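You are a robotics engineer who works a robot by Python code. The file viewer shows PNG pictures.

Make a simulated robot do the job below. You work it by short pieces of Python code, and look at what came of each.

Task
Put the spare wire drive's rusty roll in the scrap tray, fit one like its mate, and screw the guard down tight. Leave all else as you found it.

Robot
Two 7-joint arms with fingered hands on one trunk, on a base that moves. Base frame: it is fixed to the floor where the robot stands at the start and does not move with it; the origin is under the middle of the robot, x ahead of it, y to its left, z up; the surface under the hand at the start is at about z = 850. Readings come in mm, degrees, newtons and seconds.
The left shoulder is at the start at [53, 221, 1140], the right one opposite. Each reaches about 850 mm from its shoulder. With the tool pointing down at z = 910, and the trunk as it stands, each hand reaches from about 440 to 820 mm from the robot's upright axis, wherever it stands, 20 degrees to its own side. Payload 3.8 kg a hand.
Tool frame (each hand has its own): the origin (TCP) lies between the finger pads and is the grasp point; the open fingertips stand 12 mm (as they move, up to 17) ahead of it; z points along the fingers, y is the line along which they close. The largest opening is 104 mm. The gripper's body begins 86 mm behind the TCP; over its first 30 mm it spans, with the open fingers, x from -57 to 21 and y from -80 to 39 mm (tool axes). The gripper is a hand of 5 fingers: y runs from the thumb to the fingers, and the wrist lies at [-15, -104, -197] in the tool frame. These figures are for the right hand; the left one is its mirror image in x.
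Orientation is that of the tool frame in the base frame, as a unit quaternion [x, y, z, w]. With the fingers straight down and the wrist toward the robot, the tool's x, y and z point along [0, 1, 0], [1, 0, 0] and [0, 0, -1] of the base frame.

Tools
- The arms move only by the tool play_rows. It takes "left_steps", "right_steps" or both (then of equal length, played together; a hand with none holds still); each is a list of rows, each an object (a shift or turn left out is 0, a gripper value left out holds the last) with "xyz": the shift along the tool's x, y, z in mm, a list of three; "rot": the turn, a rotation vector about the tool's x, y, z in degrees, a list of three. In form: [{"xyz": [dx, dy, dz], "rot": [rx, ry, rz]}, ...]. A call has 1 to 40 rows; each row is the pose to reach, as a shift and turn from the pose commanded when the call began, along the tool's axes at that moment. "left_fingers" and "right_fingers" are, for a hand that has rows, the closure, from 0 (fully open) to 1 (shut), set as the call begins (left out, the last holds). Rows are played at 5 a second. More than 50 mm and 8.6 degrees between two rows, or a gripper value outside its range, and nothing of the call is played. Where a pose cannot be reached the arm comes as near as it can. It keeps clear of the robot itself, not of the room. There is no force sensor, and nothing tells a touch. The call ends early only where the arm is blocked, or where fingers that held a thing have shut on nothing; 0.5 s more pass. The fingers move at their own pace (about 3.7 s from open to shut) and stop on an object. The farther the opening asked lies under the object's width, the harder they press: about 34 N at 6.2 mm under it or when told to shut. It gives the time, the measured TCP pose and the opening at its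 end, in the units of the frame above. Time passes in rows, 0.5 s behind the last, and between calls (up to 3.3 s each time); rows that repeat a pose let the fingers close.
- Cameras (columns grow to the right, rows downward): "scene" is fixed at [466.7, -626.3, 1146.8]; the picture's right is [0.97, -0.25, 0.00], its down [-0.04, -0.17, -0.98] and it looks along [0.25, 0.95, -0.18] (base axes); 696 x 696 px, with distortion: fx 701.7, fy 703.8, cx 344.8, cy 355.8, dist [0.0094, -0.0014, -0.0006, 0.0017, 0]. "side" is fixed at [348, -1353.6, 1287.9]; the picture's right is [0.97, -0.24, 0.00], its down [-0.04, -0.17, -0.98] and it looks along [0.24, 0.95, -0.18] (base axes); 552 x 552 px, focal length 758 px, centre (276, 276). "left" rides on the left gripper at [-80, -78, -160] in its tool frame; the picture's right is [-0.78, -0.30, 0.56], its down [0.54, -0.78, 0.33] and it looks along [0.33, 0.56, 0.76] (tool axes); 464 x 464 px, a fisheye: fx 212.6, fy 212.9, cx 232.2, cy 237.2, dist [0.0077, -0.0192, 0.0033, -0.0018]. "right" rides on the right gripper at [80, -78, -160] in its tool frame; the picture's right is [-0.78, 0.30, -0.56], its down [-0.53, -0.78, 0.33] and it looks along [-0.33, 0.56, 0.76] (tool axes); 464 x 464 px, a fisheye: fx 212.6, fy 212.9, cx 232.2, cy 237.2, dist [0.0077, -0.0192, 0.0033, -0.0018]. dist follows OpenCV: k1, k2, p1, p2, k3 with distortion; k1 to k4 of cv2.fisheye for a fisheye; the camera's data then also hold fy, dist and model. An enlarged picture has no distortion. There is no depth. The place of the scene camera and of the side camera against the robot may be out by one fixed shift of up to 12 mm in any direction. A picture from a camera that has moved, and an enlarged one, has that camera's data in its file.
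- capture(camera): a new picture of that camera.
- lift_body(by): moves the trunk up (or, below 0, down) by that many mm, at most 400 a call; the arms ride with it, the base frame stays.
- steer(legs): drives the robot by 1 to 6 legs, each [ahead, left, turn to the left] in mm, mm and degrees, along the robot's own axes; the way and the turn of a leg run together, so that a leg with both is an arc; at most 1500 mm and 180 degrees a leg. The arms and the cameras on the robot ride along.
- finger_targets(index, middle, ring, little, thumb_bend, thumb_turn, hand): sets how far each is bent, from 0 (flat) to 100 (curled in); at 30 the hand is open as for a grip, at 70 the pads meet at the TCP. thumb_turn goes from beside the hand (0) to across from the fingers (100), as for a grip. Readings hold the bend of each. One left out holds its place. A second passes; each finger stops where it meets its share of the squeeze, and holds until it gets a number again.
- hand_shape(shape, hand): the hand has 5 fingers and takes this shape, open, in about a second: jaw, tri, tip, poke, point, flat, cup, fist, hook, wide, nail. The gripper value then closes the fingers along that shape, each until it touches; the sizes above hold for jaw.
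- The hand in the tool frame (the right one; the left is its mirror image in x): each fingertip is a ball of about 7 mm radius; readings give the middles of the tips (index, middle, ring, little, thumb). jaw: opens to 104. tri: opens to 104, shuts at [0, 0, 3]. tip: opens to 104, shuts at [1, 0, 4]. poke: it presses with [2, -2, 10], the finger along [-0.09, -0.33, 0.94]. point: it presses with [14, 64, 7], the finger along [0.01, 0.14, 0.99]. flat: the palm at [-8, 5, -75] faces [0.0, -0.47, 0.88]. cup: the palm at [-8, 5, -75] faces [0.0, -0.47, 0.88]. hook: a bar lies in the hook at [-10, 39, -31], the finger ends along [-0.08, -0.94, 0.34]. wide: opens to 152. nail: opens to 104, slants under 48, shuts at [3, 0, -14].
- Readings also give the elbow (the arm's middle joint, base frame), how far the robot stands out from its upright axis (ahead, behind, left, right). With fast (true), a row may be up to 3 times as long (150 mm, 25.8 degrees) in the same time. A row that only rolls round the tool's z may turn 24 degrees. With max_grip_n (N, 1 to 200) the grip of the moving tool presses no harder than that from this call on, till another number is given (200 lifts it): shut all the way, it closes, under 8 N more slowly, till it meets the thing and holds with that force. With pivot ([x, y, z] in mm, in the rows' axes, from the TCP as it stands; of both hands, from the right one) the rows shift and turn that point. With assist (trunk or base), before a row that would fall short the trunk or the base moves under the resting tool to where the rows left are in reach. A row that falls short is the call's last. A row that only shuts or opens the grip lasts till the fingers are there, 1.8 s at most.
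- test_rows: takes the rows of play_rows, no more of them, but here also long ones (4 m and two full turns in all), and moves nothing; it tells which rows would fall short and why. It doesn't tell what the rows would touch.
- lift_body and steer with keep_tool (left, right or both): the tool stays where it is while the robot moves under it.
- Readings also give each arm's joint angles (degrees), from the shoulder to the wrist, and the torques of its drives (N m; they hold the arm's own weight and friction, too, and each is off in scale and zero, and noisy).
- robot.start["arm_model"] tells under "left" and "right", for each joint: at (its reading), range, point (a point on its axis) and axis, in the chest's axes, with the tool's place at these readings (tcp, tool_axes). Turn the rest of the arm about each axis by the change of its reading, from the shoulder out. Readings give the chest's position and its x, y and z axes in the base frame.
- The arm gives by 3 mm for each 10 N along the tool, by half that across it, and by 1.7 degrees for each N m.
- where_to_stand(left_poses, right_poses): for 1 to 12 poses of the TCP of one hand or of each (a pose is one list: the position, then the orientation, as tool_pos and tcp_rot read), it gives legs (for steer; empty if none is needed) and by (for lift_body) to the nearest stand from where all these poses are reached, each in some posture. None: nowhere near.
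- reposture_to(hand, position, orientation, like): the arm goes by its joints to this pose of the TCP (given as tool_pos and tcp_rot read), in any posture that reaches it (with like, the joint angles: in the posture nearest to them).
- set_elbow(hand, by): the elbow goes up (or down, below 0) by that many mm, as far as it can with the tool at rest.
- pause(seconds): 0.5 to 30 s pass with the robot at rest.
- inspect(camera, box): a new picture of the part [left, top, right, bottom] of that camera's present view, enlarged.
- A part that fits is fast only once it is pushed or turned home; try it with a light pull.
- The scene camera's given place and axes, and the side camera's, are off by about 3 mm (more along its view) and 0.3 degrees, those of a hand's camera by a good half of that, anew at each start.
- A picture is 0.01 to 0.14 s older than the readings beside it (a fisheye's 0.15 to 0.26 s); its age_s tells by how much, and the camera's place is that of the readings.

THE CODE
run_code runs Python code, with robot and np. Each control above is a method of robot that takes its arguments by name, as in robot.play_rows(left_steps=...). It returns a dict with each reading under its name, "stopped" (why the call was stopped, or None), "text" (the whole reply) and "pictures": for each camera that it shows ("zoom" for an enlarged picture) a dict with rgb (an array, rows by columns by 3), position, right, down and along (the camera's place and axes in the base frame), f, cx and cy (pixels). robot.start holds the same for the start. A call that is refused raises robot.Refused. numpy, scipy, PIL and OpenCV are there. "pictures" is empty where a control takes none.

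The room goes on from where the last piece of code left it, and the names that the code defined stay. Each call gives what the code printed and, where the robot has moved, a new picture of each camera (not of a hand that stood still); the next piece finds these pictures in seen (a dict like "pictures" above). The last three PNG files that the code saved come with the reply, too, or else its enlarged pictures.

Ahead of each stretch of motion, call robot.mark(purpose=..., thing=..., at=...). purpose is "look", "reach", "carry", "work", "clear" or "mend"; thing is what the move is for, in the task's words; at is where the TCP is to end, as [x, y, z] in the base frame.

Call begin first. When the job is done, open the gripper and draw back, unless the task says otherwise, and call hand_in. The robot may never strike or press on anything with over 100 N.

Request:
begin()

```text
The code runs in /workdir/runs/start0.
time: 0.0
left_tool_pos: [387.9, 452.3, 998.6]
left_tcp_rot: [0.707, 0.707, 0.0, 0.0]
left_gripper_width: 103.4
left_shape: jaw
left_bend: [30.0, 30.0, 30.0, 30.0, 30.0, 97.0]
left_fingertips: [[-5.2, 58.0, 2.3], [11.0, 58.5, 3.5], [28.0, 60.2, 0.8], [43.4, 57.6, -19.6], [0.2, -59.1, 1.8]]
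left_joint angles: [-4.8, 52.6, 48.2, 124.5, 66.6, -96.2, 4.5]
left_joint torques: [3.89, 10.79, 6.2, 2.14, -0.07, 0.88, 0.0]
left_elbow: [34.3, 467.5, 981.7]
right_tool_pos: [479.6, 17.6, 1031.2]
right_tcp_rot: [0.707, 0.707, 0.0, 0.0]
right_gripper_width: 103.7
right_shape: jaw
right_bend: [30.0, 30.0, 30.0, 30.0, 30.0, 97.0]
right_fingertips: [[5.6, 58.2, 2.9], [-10.7, 59.0, 3.8], [-28.2, 58.5, -0.3], [-42.7, 57.1, -18.5], [-0.1, -59.3, 1.8]]
right_joint angles: [87.6, 20.2, -64.6, 110.5, -131.5, 107.2, -106.6]
right_joint torques: [16.18, 0.29, 4.75, -0.32, -0.45, -0.48, -0.19]
right_elbow: [337.6, -296.8, 1093.2]
trunk travel left (down, up): [-218.0, 238.0]
robot x, y, heading: [1.6, 0.2, 0.2]
stands out: [557.0, 316.0, 531.0, 359.0]
chest position: [12.7, 0.8, 1145.8]
chest axes: [[0.9888, 0.0, -0.1491], [0.0, 1.0, -0.0001], [0.1491, 0.0001, 0.9888]]
at 0 s; pictures: scene, right, left, side
```

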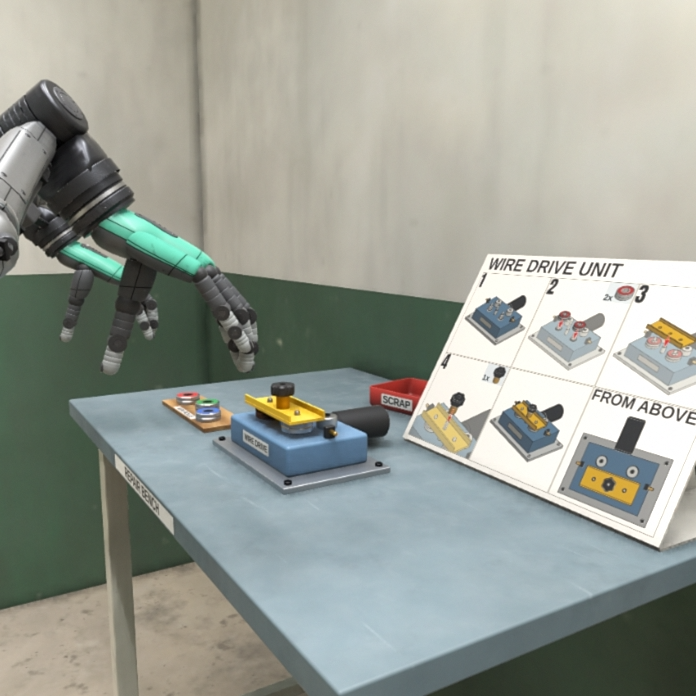

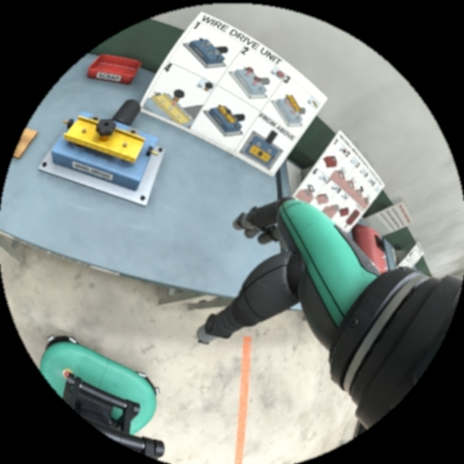

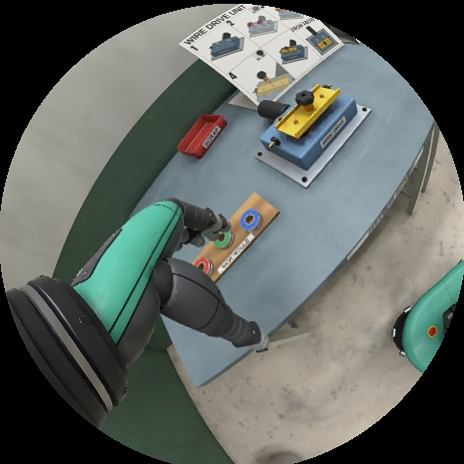

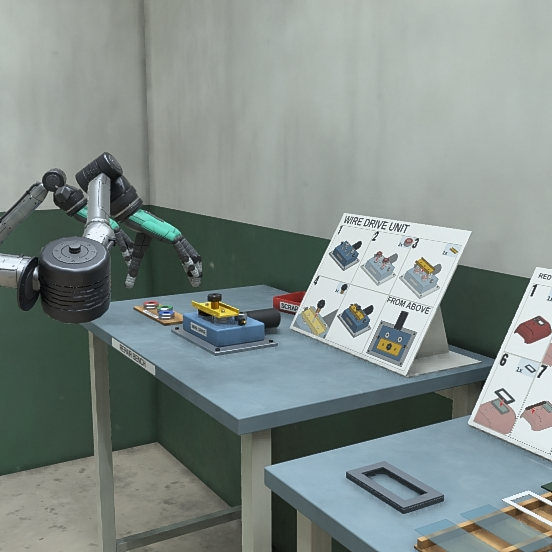

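```python
from PIL import Image
import json
def zoom(cam, box, name):
    r = robot.inspect(camera=cam, box=box)
    p = r['pictures']['zoom']
    Image.fromarray(np.asarray(p['rgb']).astype(np.uint8)).save(name)
    print(name, {k:v for k,v in p.items() if k!='rgb'}, np.asarray(p['rgb']).shape)
    return p
z1=zoom('scene',[205,350,405,510],'a.png')
z2=zoom('scene',[400,245,696,555],'b.png')
z3=zoom('scene',[145,360,261,476],'c.png')
print(robot.start.keys())
print(robot.start['arm_model'])
```

```text
a.png {'position': array([ 466.7, -626.3, 1146.8]), 'right': array([ 0.9681, -0.2507,  0.    ]), 'down': array([-0.0442, -0.1708, -0.9843]), 'along': array([ 0.2467,  0.9529, -0.1764]), 'f': 2440.6, 'cx': 486.6, 'cy': 90.5, 'age_s': 0.094} (696, 696, 3)
b.png {'position': array([ 466.7, -626.3, 1146.8]), 'right': array([ 0.9681, -0.2507,  0.    ]), 'down': array([-0.0442, -0.1708, -0.9843]), 'along': array([ 0.2467,  0.9529, -0.1764]), 'f': 1581.1, 'cx': -105.2, 'cy': 248.7, 'age_s': 0.094} (696, 696, 3)
c.png {'position': array([ 466.7, -626.3, 1146.8]), 'right': array([ 0.9681, -0.2507,  0.    ]), 'down': array([-0.0442, -0.1708, -0.9843]), 'along': array([ 0.2467,  0.9529, -0.1764]), 'f': 4205.9, 'cx': 1198.3, 'cy': -23.8, 'age_s': 0.094} (696, 696, 3)
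dict_keys(['stopped', 'text', 'time', 'left_tool_pos', 'left_tcp_rot', 'left_gripper_width', 'left_shape', 'left_bend', 'left_fingertips', 'left_joint angles', 'left_joint torques', 'left_elbow', 'right_tool_pos', 'right_tcp_rot', 'right_gripper_width', 'right_shape', 'right_bend', 'right_fingertips', 'right_joint angles', 'right_joint torques', 'right_elbow', 'trunk travel left (down, up)', 'robot x, y, heading', 'stands out', 'chest position', 'chest axes', 'pictures', 'arm_model'])
{'left': {'at': [-4.75, 52.6, 48.19, 124.53, 66.57, -96.23, 4.45], 'range': [[-66.0, 170.0], [-23.0, 147.0], [-147.0, 147.0], [2.0, 144.0], [-164.0, 164.0], [-115.0, 115.0], [-172.0, 172.0]], 'point': [[39.7, 151.9, 0.2], [39.7, 221.0, 0.3], [35.3, 290.6, -52.8], [46.2, 466.4, -160.7], [121.6, 485.2, -84.2], [259.0, 467.9, 90.7], [298.3, 467.9, 52.2]], 'axis': [[0.0, -1.0, -0.0001], [0.9966, 0.0, -0.0826], [0.0502, -0.7945, 0.6052], [0.699, -0.4049, -0.5895], [-0.6161, 0.0774, -0.7838], [-0.0551, -0.997, -0.0552], [-0.7142, 0.0007, 0.6999]], 'slides': [False, False, False, False, False, False, False], 'tcp': [391.7, 452.8, -88.8], 'tool_axes': [[0.0007, 1.0, -0.0003], [0.9888, -0.0007, 0.1492], [0.1492, -0.0004, -0.9888]]}, 'right': {'at': [87.6, 20.23, -64.61, 110.55, -131.49, 107.24, -106.64], 'range': [[-66.0, 170.0], [-23.0, 147.0], [-147.0, 147.0], [2.0, 144.0], [-164.0, 164.0], [-115.0, 115.0], [-172.0, 172.0]], 'point': [[39.7, -152.2, 0.2], [39.7, -221.2, 0.2], [121.9, -251.5, -3.2], [323.2, -297.1, 1.1], [350.5, -201.9, 46.6], [346.1, 2.2, 136.4], [385.3, 2.2, 97.9]], 'axis': [[0.0, -1.0, -0.0001], [-0.0416, 0.0001, -0.9991], [0.9375, -0.3458, -0.0391], [-0.1106, -0.4025, 0.9087], [-0.0201, 0.9151, 0.4028], [-0.671, 0.2864, -0.6839], [0.7138, 0.0001, -0.7003]], 'slides': [False, False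, False, False, False, False, False], 'tcp': [478.7, 17.2, -43.1], 'tool_axes': [[-0.0001, 1.0, 0.0001], [0.9889, 0.0001, 0.1486], [0.1486, 0.0001, -0.9889]]}}
at 0 s; pictures: a.png, b.png, c.png
```

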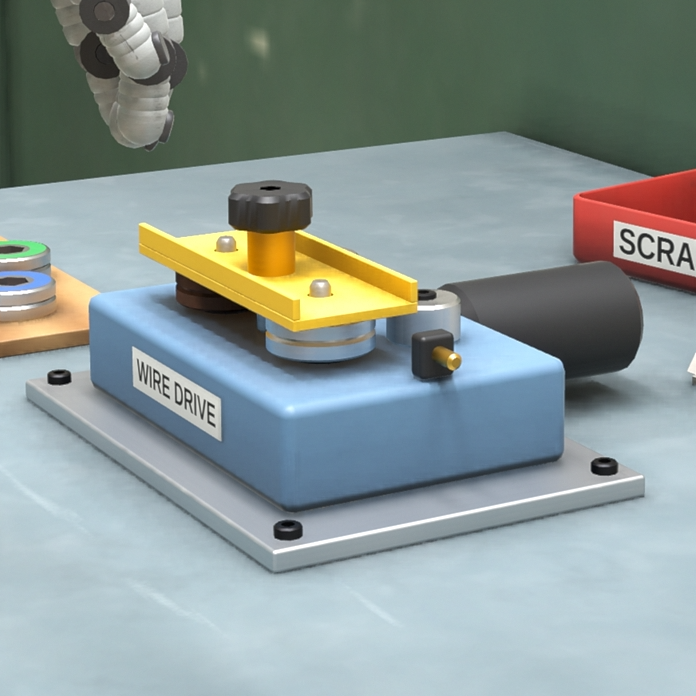

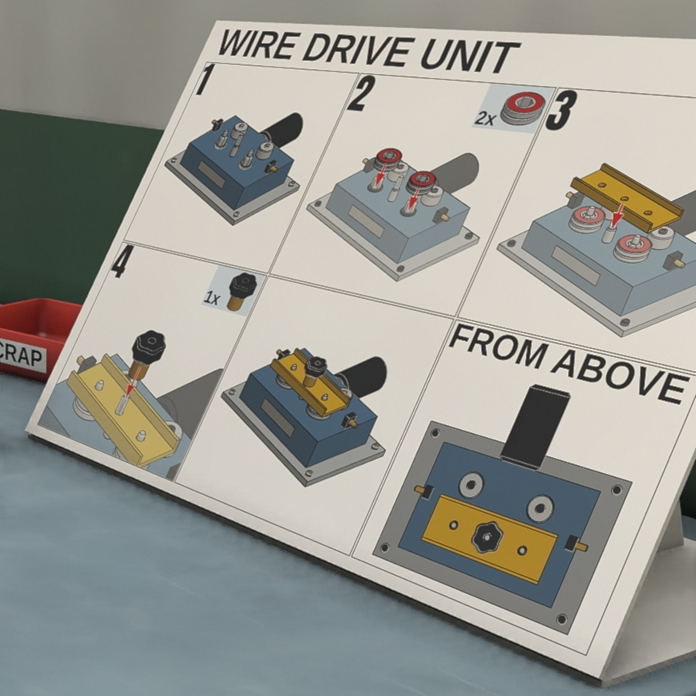

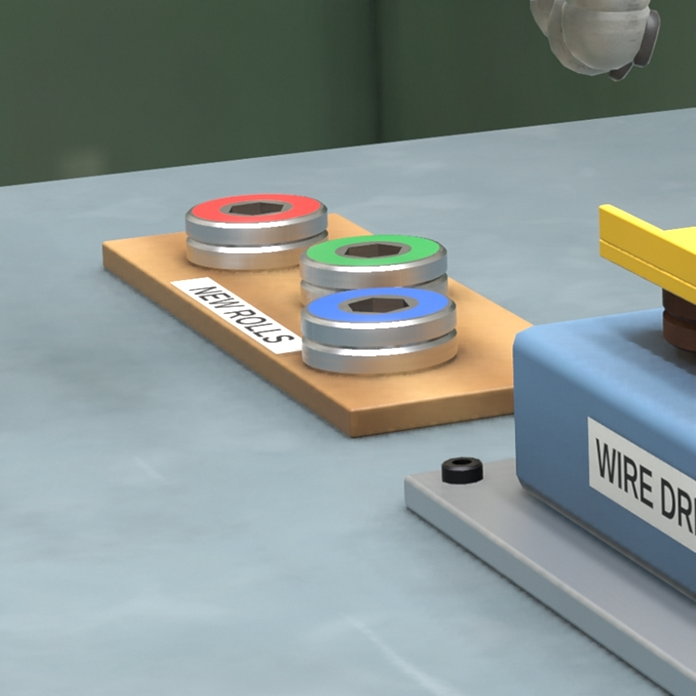

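```python
z4=zoom('scene',[455,270,571,386],'a.png')
z5=zoom('scene',[580,280,696,396],'b.png')
z6=zoom('scene',[232,360,348,476],'c.png')
```

```text
a.png {'position': array([ 466.7, -626.3, 1146.8]), 'right': array([ 0.9681, -0.2507,  0.    ]), 'down': array([-0.0442, -0.1708, -0.9843]), 'along': array([ 0.2467,  0.9529, -0.1764]), 'f': 4223.7, 'cx': -662.3, 'cy': 514.6, 'age_s': 0.094} (696, 696, 3)
b.png {'position': array([ 466.7, -626.3, 1146.8]), 'right': array([ 0.9681, -0.2507,  0.    ]), 'down': array([-0.0442, -0.1708, -0.9843]), 'along': array([ 0.2467,  0.9529, -0.1764]), 'f': 4232.7, 'cx': -1413.5, 'cy': 454.4, 'age_s': 0.094} (696, 696, 3)
c.png {'position': array([ 466.7, -626.3, 1146.8]), 'right': array([ 0.9681, -0.2507,  0.    ]), 'down': array([-0.0442, -0.1708, -0.9843]), 'along': array([ 0.2467,  0.9529, -0.1764]), 'f': 4208.9, 'cx': 676.8, 'cy': -24.0, 'age_s': 0.094} (696, 696, 3)
at 0 s; pictures: a.png, b.png, c.png
```

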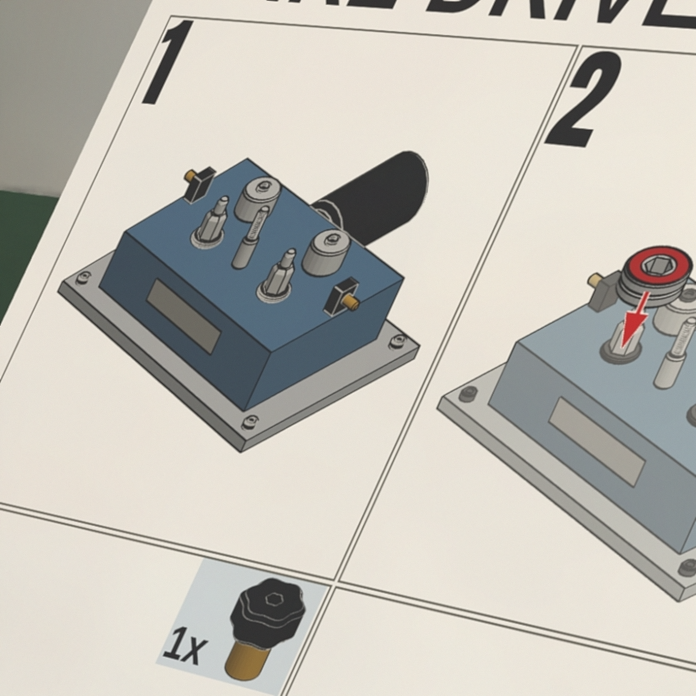

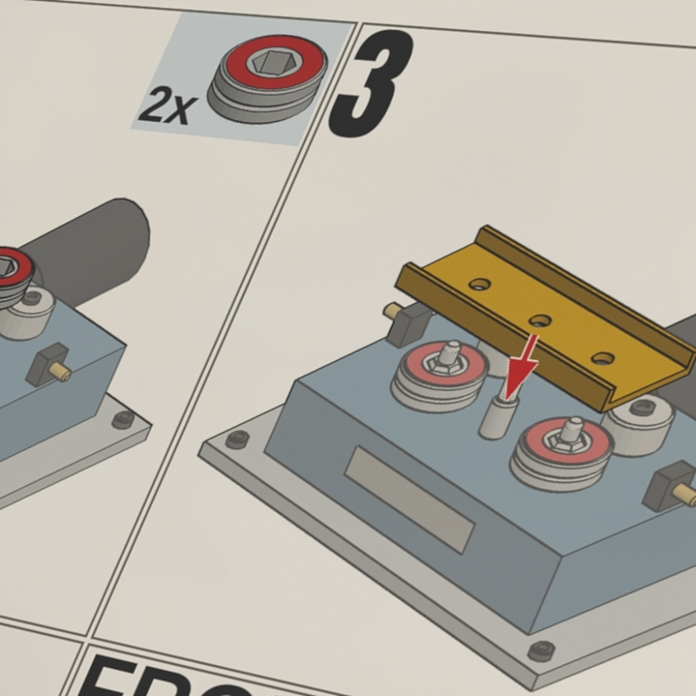

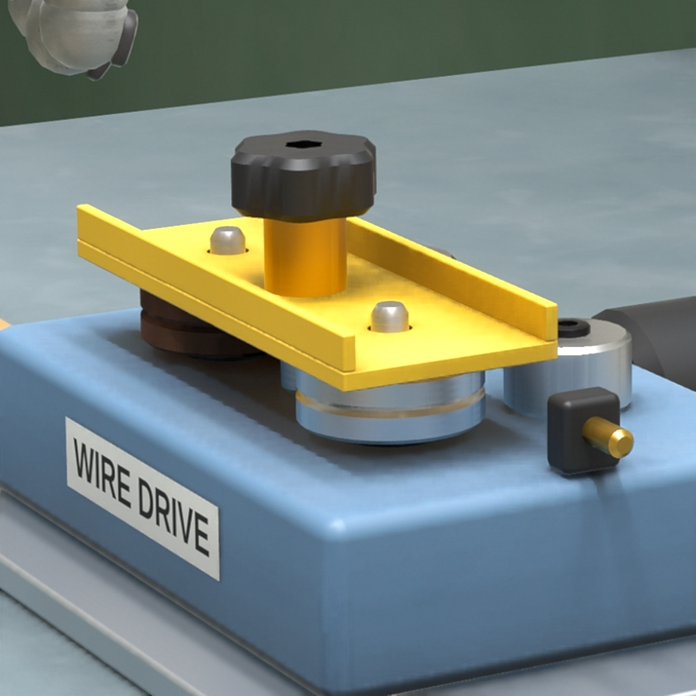

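```python
z7=zoom('right',[30,80,170,220],'a.png')
z8=zoom('left',[245,65,380,200],'b.png')
z9=zoom('left',[185,185,290,290],'c.png')
```

```text
a.png {'position': array([ 402.6,   97. , 1191.3]), 'right': array([ 0.2952, -0.7771,  0.5558]), 'down': array([-0.7788, -0.5327, -0.3312]), 'along': array([ 0.5535, -0.3351, -0.7625]), 'f': 225.1, 'cx': 482.7, 'cy': 482.7, 'age_s': 0.233} (464, 464, 3)
b.png {'position': array([ 310.6,  374. , 1158. ]), 'right': array([-0.2978, -0.7765, -0.5554]), 'down': array([-0.7762,  0.5356, -0.3325]), 'along': array([ 0.5557,  0.3321, -0.7622]), 'f': 370.1, 'cx': -7.0, 'cy': 529.1, 'age_s': 0.195} (464, 464, 3)
c.png {'position': array([ 310.6,  374. , 1158. ]), 'right': array([-0.2978, -0.7765, -0.5554]), 'down': array([-0.7762,  0.5356, -0.3325]), 'along': array([ 0.5557,  0.3321, -0.7622]), 'f': 898.9, 'cx': 207.5, 'cy': 230.7, 'age_s': 0.195} (464, 464, 3)
at 0 s; pictures: a.png, b.png, c.png
```

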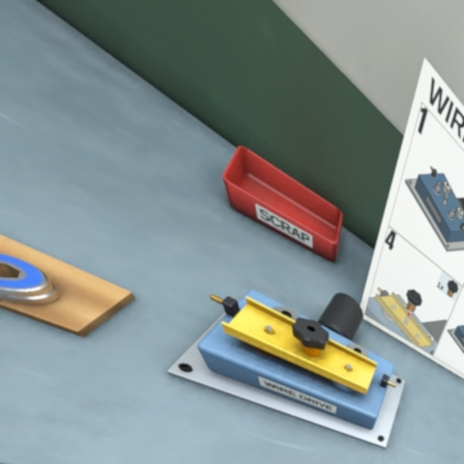

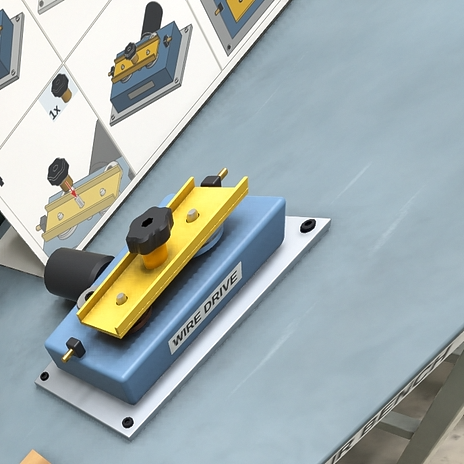

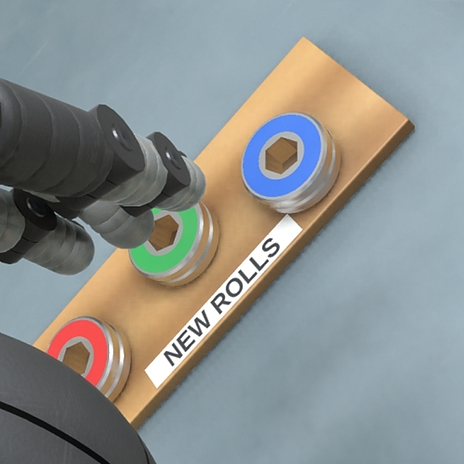

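```python
from scipy.spatial.transform import Rotation as R
import cv2
np.set_printoptions(precision=2, suppress=True, linewidth=160)
def ray(p,u,v):
    if 'dist' in p and p.get('dist') is not None:
        K=np.array([[p['f'],0,p['cx']],[0,p.get('fy',p['f']),p['cy']],[0,0,1.]])
        if 'fish' in str(p.get('model','')):
            x,y=cv2.fisheye.undistortPoints(np.array([[[u,v]]],float),K,np.array(p['dist'],float))[0,0]
        else:
            x,y=cv2.undistortPoints(np.array([[[u,v]]],float),K,np.array(p['dist'],float))[0,0]
    else:
        x=(u-p['cx'])/p['f']; y=(v-p['cy'])/p['f']
    d=np.array(p['along'])+x*np.array(p['right'])+y*np.array(p['down'])
    return np.array(p['position'],float), d/np.linalg.norm(d)
def proj(p,X):
    X=np.atleast_2d(np.array(X,float))-p['position']
    c=np.stack([X@p['right'],X@p['down'],X@p['along']],1)
    if 'dist' in p and p.get('dist') is not None:
        K=np.array([[p['f'],0,p['cx']],[0,p.get('fy',p['f']),p['cy']],[0,0,1.]])
        if 'fish' in str(p.get('model','')):
            o=cv2.fisheye.projectPoints(c[None],np.zeros(3),np.zeros(3),K,np.array(p['dist'],float))[0][0]
        else:
            o=cv2.projectPoints(c,np.zeros(3),np.zeros(3),K,np.array(p['dist'],float))[0][:,0]
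    else:
        o=np.stack([p['cx']+p['f']*c[:,0]/c[:,2],p['cy']+p['f']*c[:,1]/c[:,2]],1)
    return o.squeeze()
def tri(*obs):
    A=np.zeros((3,3));b=np.zeros(3);rs=[]
    for p,u,v in obs:
        o,d=ray(p,u,v);M=np.eye(3)-np.outer(d,d);A+=M;b+=M@o;rs.append((o,M))
    X=np.linalg.solve(A,b)
    return X,np.array([np.linalg.norm(M@(X-o)) for o,M in rs])
def onz(p,u,v,z):
    o,d=ray(p,u,v);return o+d*(z-o[2])/d[2]
print('knob',tri((z6,304,144),(z8,147,223),(z7,310,331)))
print('pinL',tri((z6,228,229),(z8,121,298),(z7,269,329)))
print('pinR',tri((z6,390,304),(z8,193,213),(z7,348,367)))
print('s1',tri((z1,288,524),(z8,309,224),(z7,381,438)))
print('s2',tri((z1,59,373),(z8,127,422),(z7,185,367)))
print('blue',tri((z3,379,304),(z9,282,155)))
print('green',tri((z3,373,250),(z9,162,234)))
print('red',tri((z3,256,208),(z9,77,359)))
print({k:v for k,v in robot.start['pictures']['left'].items() if k!='rgb'})
zl=zoom('left',[270,70,348,148],'a.png')
zr=zoom('right',[68,95,146,173],'b.png')
zs=zoom('side',[175,275,267,367],'c.png')
```

```text
knob (array([612.6 , 250.65, 953.13]), array([2.41, 2.47, 0.67]))
pinL (array([601.76, 288.95, 925.33]), array([2.31, 0.97, 1.91]))
pinR (array([623.6 , 212.29, 926.47]), array([2.14, 0.98, 1.18]))
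s1 (array([598.42, 138.29, 863.65]), array([2.52, 0.46, 2.54]))
s2 (array([540.34, 337.74, 861.05]), array([2.72, 0.8 , 2.37]))
blue (array([527.86, 455.4 , 870.93]), array([1.73, 1.73]))
green (array([530.45, 519.3 , 870.13]), array([1.98, 1.98]))
red (array([501.19, 578.9 , 869.95]), array([1.92, 1.92]))
{'position': array([ 310.6,  374. , 1158. ]), 'right': array([-0.3 , -0.78, -0.56]), 'down': array([-0.78,  0.54, -0.33]), 'along': array([ 0.56,  0.33, -0.76]), 'f': 212.6, 'cx': 232.2, 'cy': 237.2, 'fy': 212.9, 'dist': array([ 0.01, -0.02,  0.  , -0.  ]), 'model': 'fisheye', 'age_s': 0.195}
a.png {'position': array([ 310.6,  374. , 1158. ]), 'right': array([-0.3 , -0.78, -0.56]), 'down': array([-0.78,  0.54, -0.33]), 'along': array([ 0.56,  0.33, -0.76]), 'f': 633.5, 'cx': -88.4, 'cy': 749.0, 'age_s': 0.195} (464, 464, 3)
b.png {'position': array([ 402.6,   97. , 1191.3]), 'right': array([ 0.3 , -0.78,  0.56]), 'down': array([-0.78, -0.53, -0.33]), 'along': array([ 0.55, -0.34, -0.76]), 'f': 561.7, 'cx': 712.8, 'cy': 632.8, 'age_s': 0.233} (464, 464, 3)
c.png {'position': array([  348. , -1353.6,  1287.9]), 'right': array([ 0.97, -0.24,  0.  ]), 'down': array([-0.04, -0.17, -0.98]), 'along': array([ 0.24,  0.95, -0.18]), 'f': 4549.8, 'cx': 606.0, 'cy': 6.0, 'age_s': 0.098} (552, 552, 3)
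at 0 s; pictures: a.png, b.png, c.png
```

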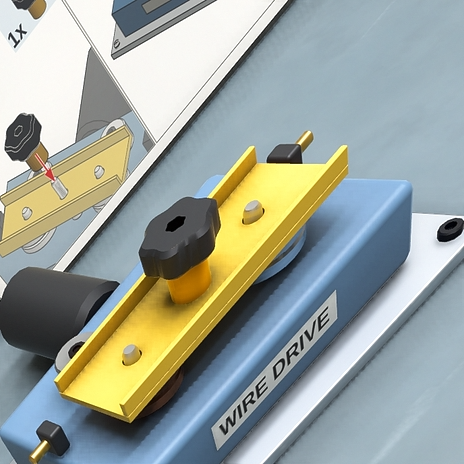

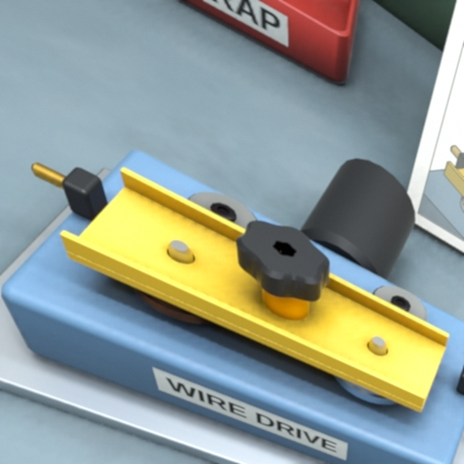

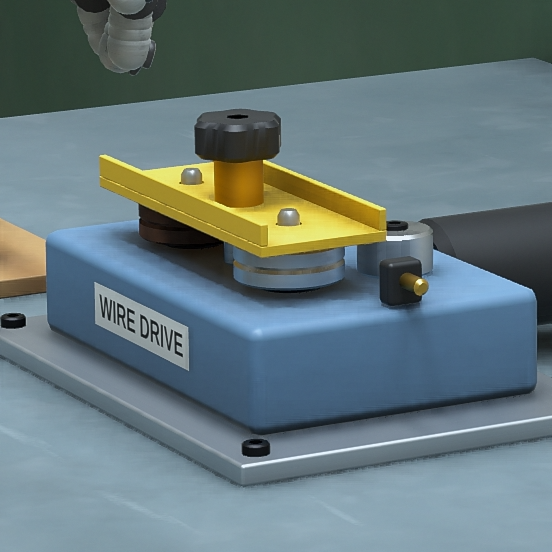

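```python
from scipy.optimize import least_squares
def tag(p,cam):
    p['cam']=cam; return p
for p in (z1,z2,z3,z4,z5,z6): tag(p,'scene')
for p in (z7,zr): tag(p,'right')
for p in (z8,z9,zl): tag(p,'left')
tag(zs,'side')
def zoom(cam, box, name=None, scale=1):
    r = robot.inspect(camera=cam, box=[int(round(b)) for b in box])
    p = r['pictures']['zoom']; p['cam']=cam
    if name:
        im=Image.fromarray(np.asarray(p['rgb']).astype(np.uint8))
        if scale!=1: im=im.resize((im.width*scale,im.height*scale),Image.BICUBIC)
        im.save(name)
    return p
CAL={c:np.zeros(6) for c in ('scene','side','left','right')}
def cor(p,cal=None):
    cal=(cal or CAL)[p['cam']]
    A=np.stack([p['right'],p['down'],p['along']],1)
    U,_,Vt=np.linalg.svd(A);A=U@Vt
    q={k:v for k,v in p.items()}
    q['position']=np.array(p['position'])+A@cal[:3]
    B=A@R.from_rotvec(np.radians(cal[3:])).as_matrix()
    q['right'],q['down'],q['along']=B[:,0],B[:,1],B[:,2]
    return q
OBS={
'knob0':[(z6,304,144),(zl,177,224),(zr,284,248),(zs,238,117)],
'pinL':[(z6,228,229),(zl,130,351),(zr,178,247),(zs,191,169)],
'pinR':[(z6,390,304),(zl,253,206),(zr,379,343),(zs,288,211)],
'gNLt':[(z6,78,207),(zl,125,404),(zr,60,235),(zs,100,156)],
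'gNRt':[(z6,342,338),(zl,348,146),(zr,425,399),(zs,259,230)],
'gNRb':[(z6,343,390),(zr,421,411),(zs,259,256)],
'gFRt':[(z6,557,303),(zl,249,147),(zr,448,336),(zs,386,208)],
'gFLt':[(zl,55,379),(zr,124,168)],
's1':[(z1,288,524),(z8,309,224),(z7,381,438),(zs,256,443)],
's2':[(z1,59,373),(z8,127,422),(z7,185,367),(z3,462,462),(zs,13,317)],
'blue':[(z3,379,304),(z9,282,155)],
'green':[(z3,373,250),(z9,162,234)],
'red':[(z3,256,208),(z9,77,359)],
'woodNR':[(z3,352,410),(z9,411,121)],
}
PTS={}
def bundle(verbose=True):
    global CAL
    names=list(OBS); cams=['scene','side','left','right']
    x0=np.concatenate([CAL[c] for c in cams]+[tri(*[(cor(p),u,v) for p,u,v in OBS[n]])[0] for n in names])
    sig={'scene':[6,6,6,.3,.3,.3],'side':[6,6,6,.3,.3,.3],'left':[1.2,1.2,1.8,.17,.17,.17],'right':[1.2,1.2,1.8,.17,.17,.17]}
    def res(x,det=False):
        cal={c:x[6*i:6*i+6] for i,c in enumerate(cams)}
        r=[cal[c]/np.array(sig[c]) for c in cams]; out={}; cache={}
        for i,n in enumerate(names):
            X=x[24+3*i:27+3*i]; e=[]
            for p,u,v in OBS[n]:
                if id(p) not in cache: cache[id(p)]=cor(p,cal)
                o,d=ray(cache[id(p)],u,v); w=X-o; m=w-d*(w@d); r.append(m/0.35); e.append(np.linalg.norm(m))
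            out[n]=(X,np.array(e))
        return out if det else np.concatenate(r)
    s=least_squares(res,x0,loss='soft_l1',f_scale=2)
    CAL={c:s.x[6*i:6*i+6] for i,c in enumerate(cams)}
    for n,(X,e) in res(s.x,True).items():
        PTS[n]=X
        if verbose: print(n,X,e)
    print(CAL)
bundle()
zt=zoom('left',[165,95,245,175],'a.png')
zt2=zoom('scene',[345,340,461,456],'b.png')
zt3=zoom('scene',[550,405,680,535],'c.png')
```

```text
knob0 [613.71 253.08 955.07] [0.06 0.34 0.42 0.14]
pinL [602.03 291.55 927.76] [0.33 0.33 0.25 0.37]
pinR [624.96 214.67 927.84] [0.29 0.11 0.28 0.03]
gNLt [570.68 310.31 930.77] [0.23 0.18 0.27 0.13]
gNRt [609.26 181.13 930.43] [0.32 0.46 0.56 1.11]
gNRb [609.12 181.45 920.02] [0.45 0.76 0.45]
gFRt [656.77 195.98 930.91] [0.04 0.5  1.21 0.35]
gFLt [617.74 324.34 931.48] [0.13 0.13]
s1 [599.39 140.94 864.09] [0.03 0.42 0.26 0.32]
s2 [539.95 339.72 863.67] [0.13 0.15 0.24 0.21 0.08]
blue [528.45 455.27 874.22] [0.05 0.05]
green [530.9  518.12 873.75] [0.14 0.14]
red [501.52 576.21 874.19] [0.16 0.16]
woodNR [517.8  406.8  859.38] [0.45 0.45]
{'scene': array([ 2.63, -2.28, -5.88,  0.13,  0.01,  0.  ]), 'side': array([ 2.83, -4.12,  2.15, -0.18, -0.04,  0.16]), 'left': array([ 0.08, -0.79,  3.35,  0.  , -0.06, -0.05]), 'right': array([-0.39,  0.85, -3.43,  0.01, -0.14,  0.1 ])}
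at 0 s; pictures: a.png, b.png, c.png
```

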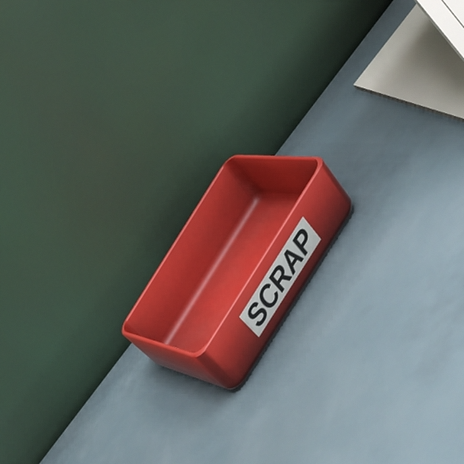

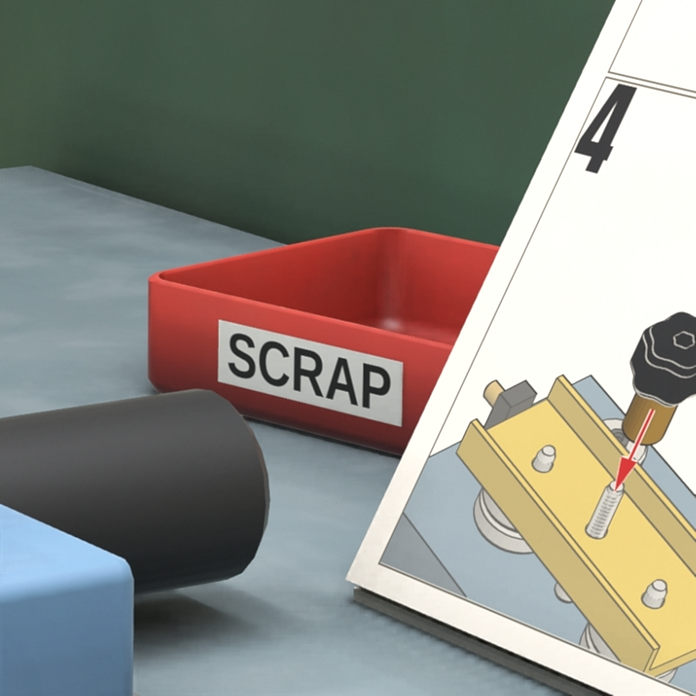

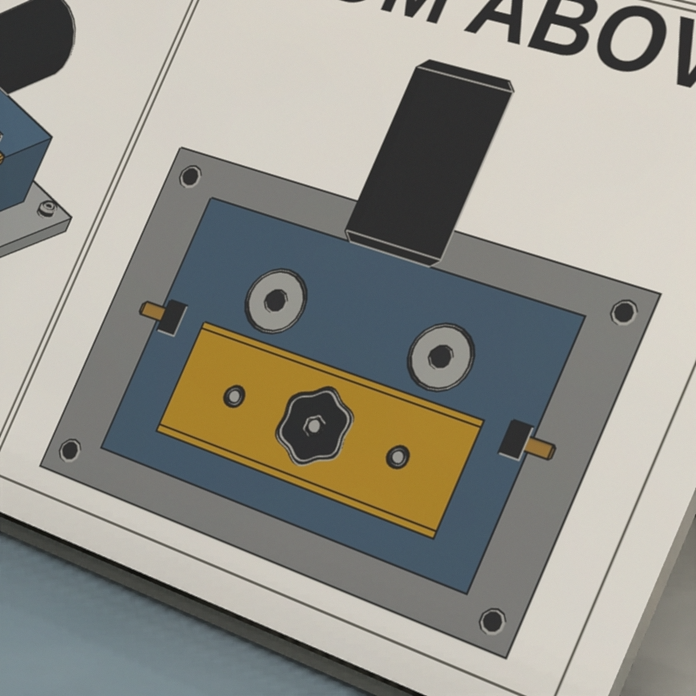

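```python
print('label TL',tri((cor(zt),239,316),(cor(zt2),219,320)))
print('label BR',tri((cor(zt),321,240),(cor(zt2),402,426)))
print('rim NL',tri((cor(zt),199,358),(cor(zt2),151,277)))
for uv in [(199,358),(121,332),(232,155),(321,158)]: print('rim',onz(cor(zt),*uv,882))
print('tray bottom',onz(cor(zt),236,392,850),onz(cor(zt),354,207,850))
S0=tag(dict(robot.start['pictures']['scene']),'scene');L0=tag(dict(robot.start['pictures']['left']),'left');R0=tag(dict(robot.start['pictures']['right']),'right')
print('board BL',tri((cor(S0),403,437),(cor(R0),140,110),(cor(L0),258,106)))
print('board TL',tri((cor(S0),486,254),(cor(R0),198,11),(cor(L0),178,44)))
print('board BR',tri((cor(S0),659,547),(cor(R0),274,176)))
for uv in [(69,400),(350,368),(336,694)]: print('table',onz(cor(S0),*uv,850))
C0=(PTS['pinL']+PTS['pinR'])/2; v=PTS['s2']-PTS['s1']; v[2]=0; v/=np.linalg.norm(v); u=np.array([v[1],-v[0],0]); UV=(u.copy(),v.copy())
print('unit yaw',np.degrees(np.arctan2(u[1],u[0])),C0)
def unit(X): 
    X=np.array(X);return np.array([(X-C0)@UV[0],(X-C0)@UV[1],X[2]])
def fromunit(a,b,z): 
    X=C0+a*UV[0]+b*UV[1];X=X.copy();X[2]=z;return X
for n in PTS: print(n,unit(PTS[n]))
X,e=tri((cor(z6),570,322),(cor(zr),401,301));print('idlerR screw',unit(X),e)
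X,e=tri((cor(zl),76,348),(cor(zr),222,209));print('idlerL screw',unit(X),e)
X,e=tri((cor(zl),50,428),(cor(zr),84,178));print('guideL top',unit(X),e)
# heights along vertical through known xy in scene zoom
def zat(p,u_,v_,xy):
    o,d=ray(cor(p),u_,v_); t=((np.array(xy[:2])-o[:2])@d[:2])/(d[:2]@d[:2]); return o+t*d
pr=PTS['pinR'];k=PTS['knob0']
print('roll R left/right edges',zat(z6,296,420,pr),zat(z6,486,420,pr),'groove',zat(z6,296,396,pr))
print('knob head',zat(z6,232,158,k),zat(z6,376,158,k),zat(z6,232,205,k),'shank',zat(z6,265,286,k),zat(z6,347,286,k))
print('hole R',zat(z6,368,328,pr),zat(z6,413,328,pr),'pin',zat(z6,372,318,pr),zat(z6,409,318,pr))
b=PTS['blue']
print('blue',zat(z3,301,310,b),zat(z3,457,310,b),zat(z3,301,332,b),zat(z3,301,356,b))
print('housing corner',tri((cor(z6),332,522),(cor(zl),408,184)))
```

```text
label TL (array([820.93, 480.12, 880.06]), array([0.82, 0.82]))
label BR (array([853.86, 419.09, 861.85]), array([0.36, 0.36]))
rim NL (array([809.93, 512.28, 885.34]), array([0.15, 0.15]))
rim [815.74 513.9  882.  ]
rim [910.31 563.71 882.  ]
rim [976.96 440.08 882.  ]
rim [886.05 392.22 882.  ]
tray bottom [814.14 513.33 850.  ] [877.9  393.25 850.  ]
board BL (array([800.73, 297.41, 864.07]), array([ 8.42,  7.14, 14.96]))
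board TL (array([ 936.59,  342.83, 1116.16]), array([1.93, 4.09, 2.86]))
board BR (array([ 911.39, -103.78,  858.71]), array([1.6, 1.6]))
table [294.45 691.32 850.  ]
table [865.6  856.25 850.  ]
table [ 566.98 -225.95  850.  ]
unit yaw 16.64682332857969 [613.49 253.11 927.8 ]
knob0 [  0.2   -0.09 955.07]
pinL [  0.03  40.11 927.76]
pinR [ -0.03 -40.11 927.84]
gNLt [-24.63  67.07 930.77]
gNRt [-24.68 -67.75 930.43]
gNRb [-24.71 -67.4  920.02]
gFRt [ 25.1  -67.14 930.91]
gFLt [ 24.48  67.03 931.48]
s1 [ -45.64 -103.43  864.09]
s2 [-45.64 104.05 863.67]
blue [-23.57 218.05 874.22]
green [ -3.21 277.56 873.75]
red [-14.72 341.63 874.19]
woodNR [-47.65 174.67 859.38]
idlerR screw [ 44.11 -39.4  918.15] [0.12 0.12]
idlerL screw [ 42.92  40.37 919.18] [0.15 0.15]
guideL top [ 22.49  82.48 915.88] [0.9 0.9]
roll R left/right edges [605.25 217.86 903.42] [644.59 210.56 902.62] groove [605.33 217.85 908.65]
knob head [598.24 255.35 952.28] [628.98 250.29 951.65] [598.05 255.38 941.83] shank [604.82 254.45 923.52] [622.42 251.56 923.11]
hole R [620.46 215.48 923.01] [629.74 213.76 922.84] pin [621.31 215.33 925.16] [628.94 213.91 925.02]
blue [508.45 456.01 873.69] [548.37 453.79 871.65] [508.24 456.02 867.8 ] [508.   456.02 861.35]
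housing corner (array([602.79, 159.95, 898.92]), array([0.08, 0.08]))
at 0 s; pictures: none, as the robot has not moved
```

```python
LAST=dict(robot.start)
Rdown=R.from_matrix(np.array([[0,1,0],[1,0,0],[0,0,-1.]]).T)
def ori(yaw,pitch=0,roll=0):
    # yaw: heading of tool y (thumb->fingers) about base z; pitch>0 tilts fingers toward tool +y
    return R.from_euler('z',yaw,degrees=True)*Rdown*R.from_euler('x',-pitch,degrees=True)*R.from_euler('y',roll,degrees=True)
CMD={h:(np.array(LAST[h+'_tool_pos'],float),R.from_quat(LAST[h+'_tcp_rot'])) for h in ('left','right')}
def torows(h,poses,base=None):
    p0,r0=base or CMD[h]; rows=[]; prev=np.zeros(3)
    for p,r in poses:
        rv=(r0.inv()*r).as_rotvec(degrees=True); a=np.linalg.norm(rv)
        if a>1e-6:
            c=[rv*(a+360*k)/a for k in (-2,-1,0,1)]
            rv=min(c,key=lambda x:np.linalg.norm(x-prev))
        prev=rv
        rows.append({'xyz':[float(x) for x in r0.inv().apply(np.array(p,float)-p0)],'rot':[float(x) for x in rv]})
    return rows
def test(h,poses):
    r=robot.test_rows(**{h+'_steps':torows(h,poses)}); return r
K=np.array([613.5,253.1,955])
r=test('left',[(K+[0,0,40],ori(0)),(K,ori(0))]+[(K,ori(a)) for a in range(15,200,15)]);print(r['text']);print(r.keys())
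r=test('left',[(K+[0,0,40],ori(0)),(K,ori(0))]+[(K,ori(-a)) for a in range(15,200,15)]);print(r['text'])
print(LAST['left_tcp_rot'],LAST['left_tool_pos'])
```

```text
left hand would fall short: row 12, 13, 14, 15 (row 12: joint 3, 6 at its end (1 is at the shoulder); short by 1.0 mm and 16.0 degrees; no clear posture reaches the last pose from here; it does with the base 100.0 mm ahead and 0.0 to the left; it does with the tool turned by [8.0, -29.0, 0.0] degrees about the base axes; with assist the robot looks for a place from which the rows are in reach)
left fingertips at the last pose, as now bent (base frame): [[555.0, 244.0, 953.0], [559.0, 228.0, 952.0], [562.0, 211.0, 956.0], [569.0, 197.0, 975.0], [670.0, 269.0, 954.0]]
dict_keys(['stopped', 'text', 'left hand would fall short', 'left fingertips at the last pose, as now bent (base frame)', 'pictures'])
left hand would fall short: row 10, 11, 12, 13, 14, 15 (row 10: the arm is stretched; short by 2.0 mm and 8.0 degrees; no clear posture reaches the last pose from here; it does with the base 100.0 mm ahead and 0.0 to the left; it does with the tool turned by [-8.0, -29.0, 0.0] degrees about the base axes; with assist the robot looks for a place from which the rows are in reach)
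left fingertips at the last pose, as now bent (base frame): [[558.0, 274.0, 953.0], [553.0, 258.0, 952.0], [548.0, 242.0, 956.0], [547.0, 227.0, 975.0], [670.0, 238.0, 954.0]]
[0.707, 0.707, 0.0, 0.0] [387.9, 452.3, 998.6]
at 0 s; pictures: scene, side
```

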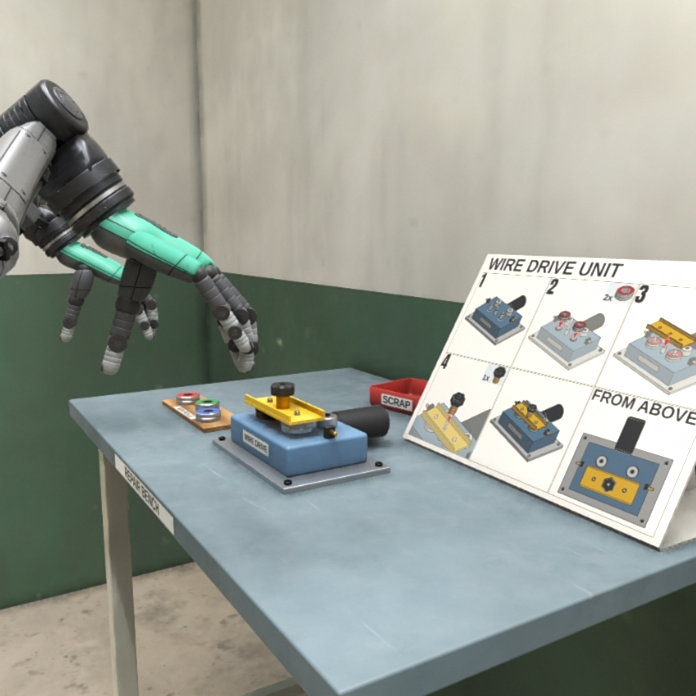

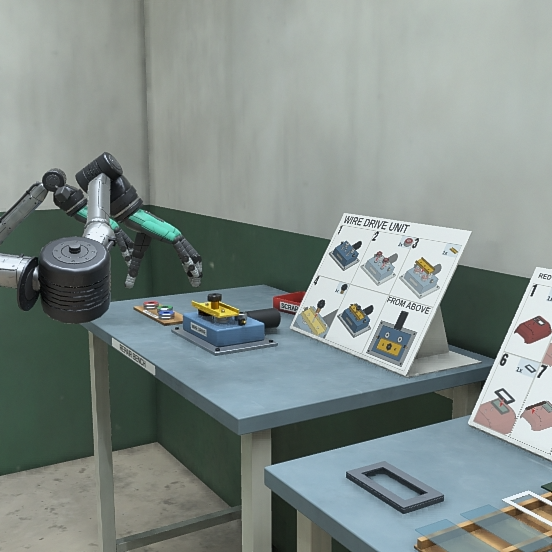

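```python
def ortho(p,c,z,half=25,res=12,grid=5,raw=False):
    q=p if raw else cor(p); n=int(2*half*res)
    # image up = base +x, image left = base +y
    ii,jj=np.meshgrid(np.arange(n),np.arange(n),indexing='ij')
    X=np.stack([c[0]+half-ii/res,c[1]+half-jj/res,np.full(ii.shape,z,float)],-1).reshape(-1,3)
    uv=proj(q,X).reshape(n,n,2).astype(np.float32)
    im=cv2.remap(np.asarray(p['rgb']).astype(np.uint8),uv[...,0],uv[...,1],cv2.INTER_CUBIC)
    if grid:
        ov=im.copy()
        for g in np.arange(-(half//grid)*grid,half+.1,grid):
            k=int(round((half-g)*res)); col=(255,0,0) if abs(g)<1e-6 else (0,255,255)
            cv2.line(ov,(k,0),(k,n),col,1);cv2.line(ov,(0,k),(n,k),col,1)
        im=cv2.addWeighted(ov,.35,im,.65,0)
    return im
def save(name,*ims):
    h=max(i.shape[0] for i in ims)
    Image.fromarray(np.hstack([np.pad(np.asarray(i).astype(np.uint8),((0,h-i.shape[0]),(0,0),(0,0))) for i in ims])).save(name)
def bright(im,g=0.6): return (255*(np.asarray(im)/255.)**g).astype(np.uint8)
save('a.png',bright(ortho(zl,K,955)),bright(ortho(zr,K,955)))
save('b.png',*[ortho(z9,PTS[n],874,res=9) for n in ('red','green','blue')])
def pose(p,r): return [float(x) for x in p]+[float(x) for x in r.as_quat()]
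for pit in (0,15,25):
    print(pit,robot.where_to_stand(left_poses=[pose([885,473,868],ori(25,pit))])['text'])
r=test('left',[([700,420,960],ori(20)),([885,473,930],ori(25,15)),([885,473,868],ori(25,15))]);print(r['text'])
```

```text
0 legs: [[225.0, 75.0, 0.0]]
by: -100.0
15 legs: [[225.0, 75.0, 0.0]]
by: 0.0
25 legs: [[150.0, 75.0, 0.0]]
by: -100.0
left hand would fall short: row 2, 3 (row 2: the arm is stretched; short by 125.0 mm and 10.0 degrees; no clear posture reaches the last pose from here; it does with the base 100.0 mm ahead and 0.0 to the left and the trunk moved by -150.0; with assist the robot looks for a place from which the rows are in reach)
left fingertips at the last pose, as now bent (base frame): [[939.0, 492.0, 881.0], [933.0, 508.0, 880.0], [925.0, 523.0, 884.0], [912.0, 533.0, 902.0], [833.0, 449.0, 851.0]]
at 0 s; pictures: scene, side, a.png, b.png
```

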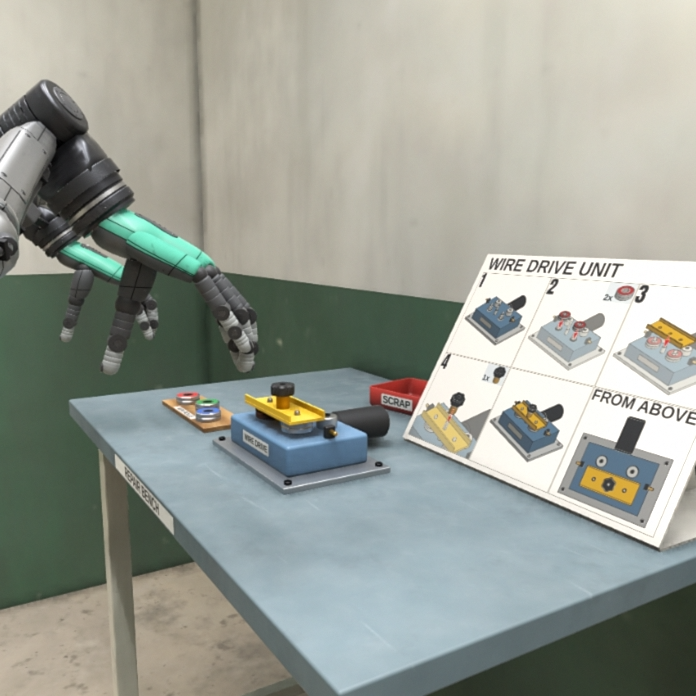

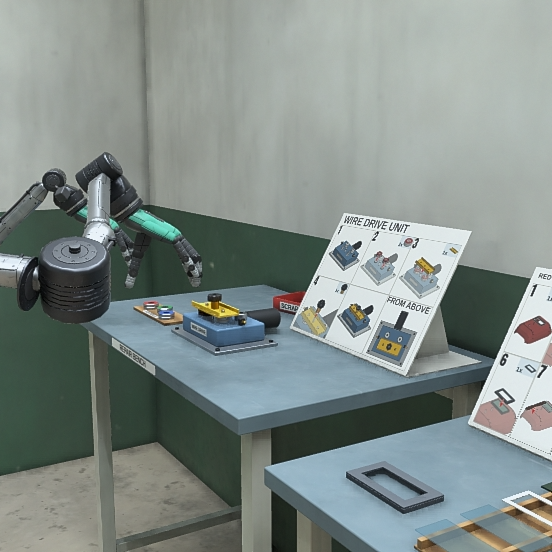

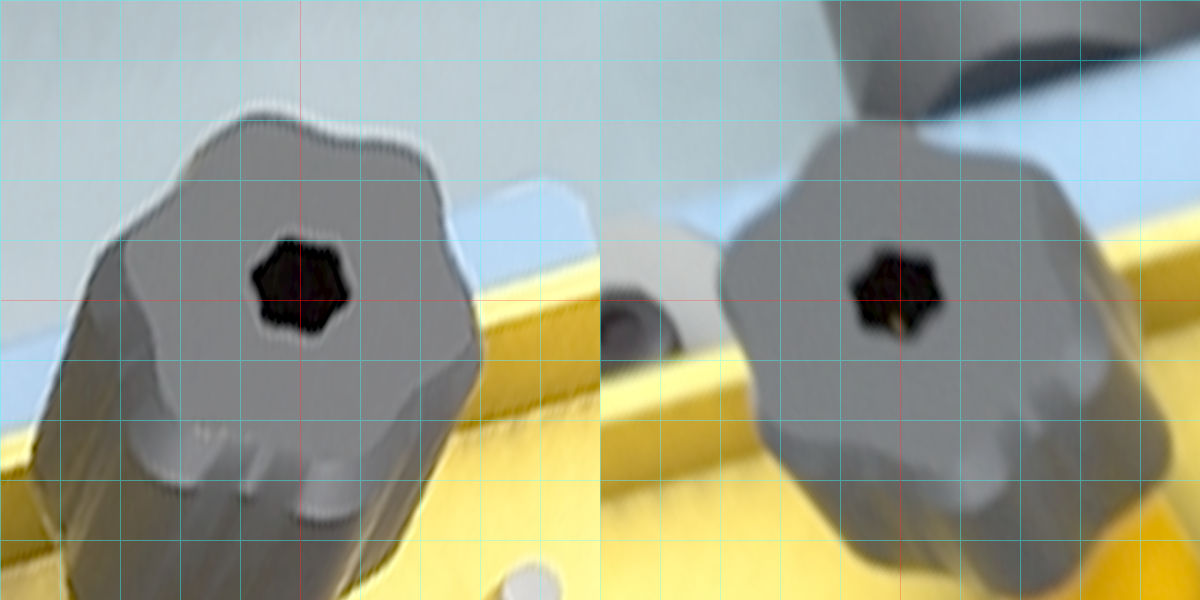

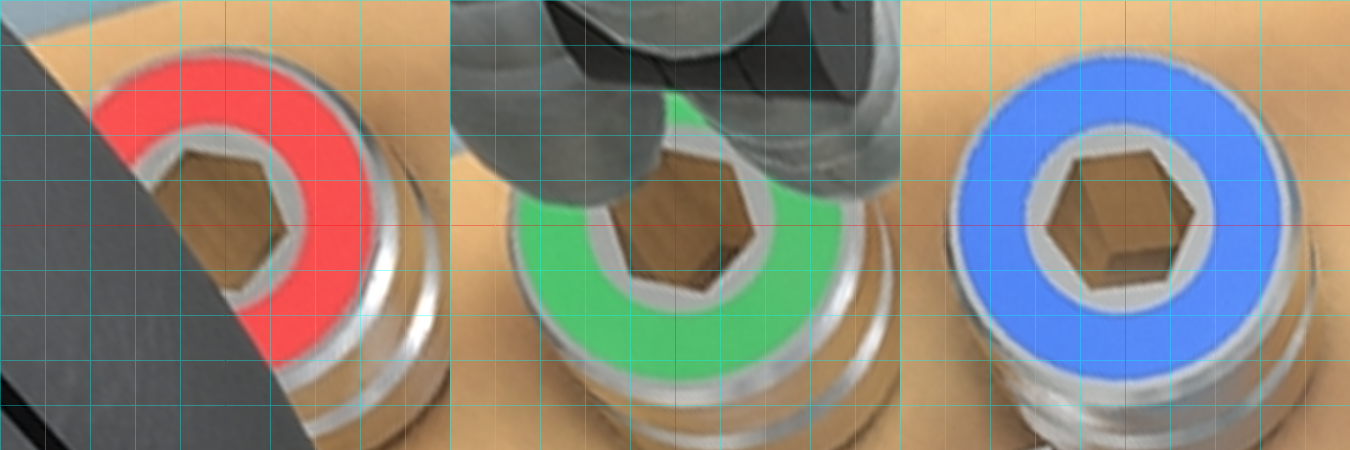

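```python
from scipy.spatial.transform import Slerp
CMD['left']=(CMD['left'][0],ori(0))
def ypr(r):
    m=(r*Rdown.inv()).as_euler('ZYX',degrees=True); return m
def show(r,h='left'):
    global LAST
    LAST=r
    print('t',r['time'],'stopped',r['stopped'],'| pos',r[h+'_tool_pos'],'ypr',ypr(R.from_quat(r[h+'_tcp_rot'])),'| cmd',CMD[h][0],ypr(CMD[h][1]),'| w',r[h+'_gripper_width'])
    print('  tips',r[h+'_fingertips'],'bend',r[h+'_bend'])
    print('  q',r[h+'_joint angles'],'tau',r[h+'_joint torques'],'elbow',r[h+'_elbow'],'chest',r['chest position'])
def play(poses,w=None,h='left',**kw):
    a={h+'_steps':torows(h,poses)}
    if w is not None: a[h+'_fingers']=float(np.clip(1-w/104,0,1))
    r=robot.play_rows(**a,**kw)
    CMD[h]=(np.array(poses[-1][0],float),poses[-1][1])
    if r['stopped']: print(r['text'])
    show(r,h); return r
def path(way,h='left',v=35,wv=7.5,blend=15,nmin=2):
    # smooth rows through waypoints [(pos,rot)...], corners rounded, eased at both ends
    pts=[CMD[h]]+[(np.array(p,float),r) for p,r in way]
    T=[0]
    for a,b in zip(pts[:-1],pts[1:]):
        T.append(T[-1]+max(np.linalg.norm(b[0]-a[0])/v,np.degrees((a[1].inv()*b[1]).magnitude())/wv,1e-3))
    T=np.array(T);sl=Slerp(T,R.concatenate([r for _,r in pts]));P=np.array([p for p,_ in pts])
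    lin=lambda t:np.array([np.interp(t,T,P[:,k]) for k in range(3)])
    def at(t):
        for i in range(1,len(T)-1):
            l0=np.linalg.norm(P[i]-P[i-1]);l1=np.linalg.norm(P[i+1]-P[i])
            if min(l0,l1)<1e-6: continue
            d0=min(blend/l0,.45)*(T[i]-T[i-1]);d1=min(blend/l1,.45)*(T[i+1]-T[i])
            if T[i]-d0<t<T[i]+d1:
                s=(t-T[i]+d0)/(d0+d1);return (1-s)**2*lin(T[i]-d0)+2*s*(1-s)*P[i]+s*s*lin(T[i]+d1)
        return lin(t)
    n=max(nmin,int(np.ceil(T[-1]+2)))
    sp=np.minimum(1,np.minimum(np.arange(1,n+1),np.arange(n,0,-1))/3.);ts=np.minimum(np.cumsum(sp)/sp.sum()*T[-1],T[-1])
    return [(at(t),sl(t)) for t in ts]
def hold(n=1,h='left'): return [CMD[h]]*n
def look(cam,X,half=39,name=None):
    p=tag(robot.capture(camera=cam)['pictures'][cam],cam)
    u_,v_=proj(cor(p),X); N=p['rgb'].shape[0]
    u_=np.clip(u_,half,N-half);v_=np.clip(v_,half,N-half)
    u_=int(u_);v_=int(v_)
    return zoom(cam,[u_-half,v_-half,u_+half,v_+half],name)
robot.mark(purpose='reach',thing='guard knob',at=[613.5,253.1,954])
r=robot.hand_shape(shape='tri',hand='left');show(r)
r=play(path([([613.5,253.1,985],ori(-76))]),w=52)
k1=look('left',K,45,'a.png');k2=look('scene',K+[0,0,10],58,'b.png');k3=look('right',K,39,'c.png')
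```

```text
t 0.9 stopped None | pos [387.8, 452.3, 998.6] ypr [0. 0. 0.] | cmd [387.9 452.3 998.6] [0. 0. 0.] | w 102.0
  tips [[-7.5, 57.9, 3.7], [9.7, 59.0, 3.2], [25.1, -7.8, -51.1], [36.5, -9.6, -55.7], [0.2, -59.1, 1.8]] bend [31.0, 30.0, 92.0, 92.0, 30.0, 97.0]
  q [-4.8, 52.6, 48.2, 124.5, 66.6, -96.2, 4.5] tau [3.72, 10.82, 6.23, 2.25, -0.09, 0.83, -0.01] elbow [34.3, 467.5, 981.7] chest [12.7, 0.8, 1145.8]
t 4.0 stopped None | pos [612.6, 252.7, 984.2] ypr [-76.22  -0.13   0.1 ] | cmd [613.5 253.1 985. ] [-76.   0.   0.] | w 51.5
  tips [[-9.0, 32.2, 4.0], [8.7, 33.2, 2.8], [25.5, -7.1, -55.8], [36.2, -8.6, -61.1], [-0.5, -33.4, 2.7]] bend [50.0, 50.0, 95.0, 96.0, 50.0, 100.0]
  q [75.5, 34.2, -32.3, 60.2, 82.9, -97.9, -59.6] tau [16.19, 1.9, 5.83, 3.51, 0.48, 0.53, -0.04] elbow [293.6, 371.5, 1064.2] chest [12.8, 0.8, 1145.8]
at 4 s; pictures: scene, left, side, a.png, b.png, c.png
```

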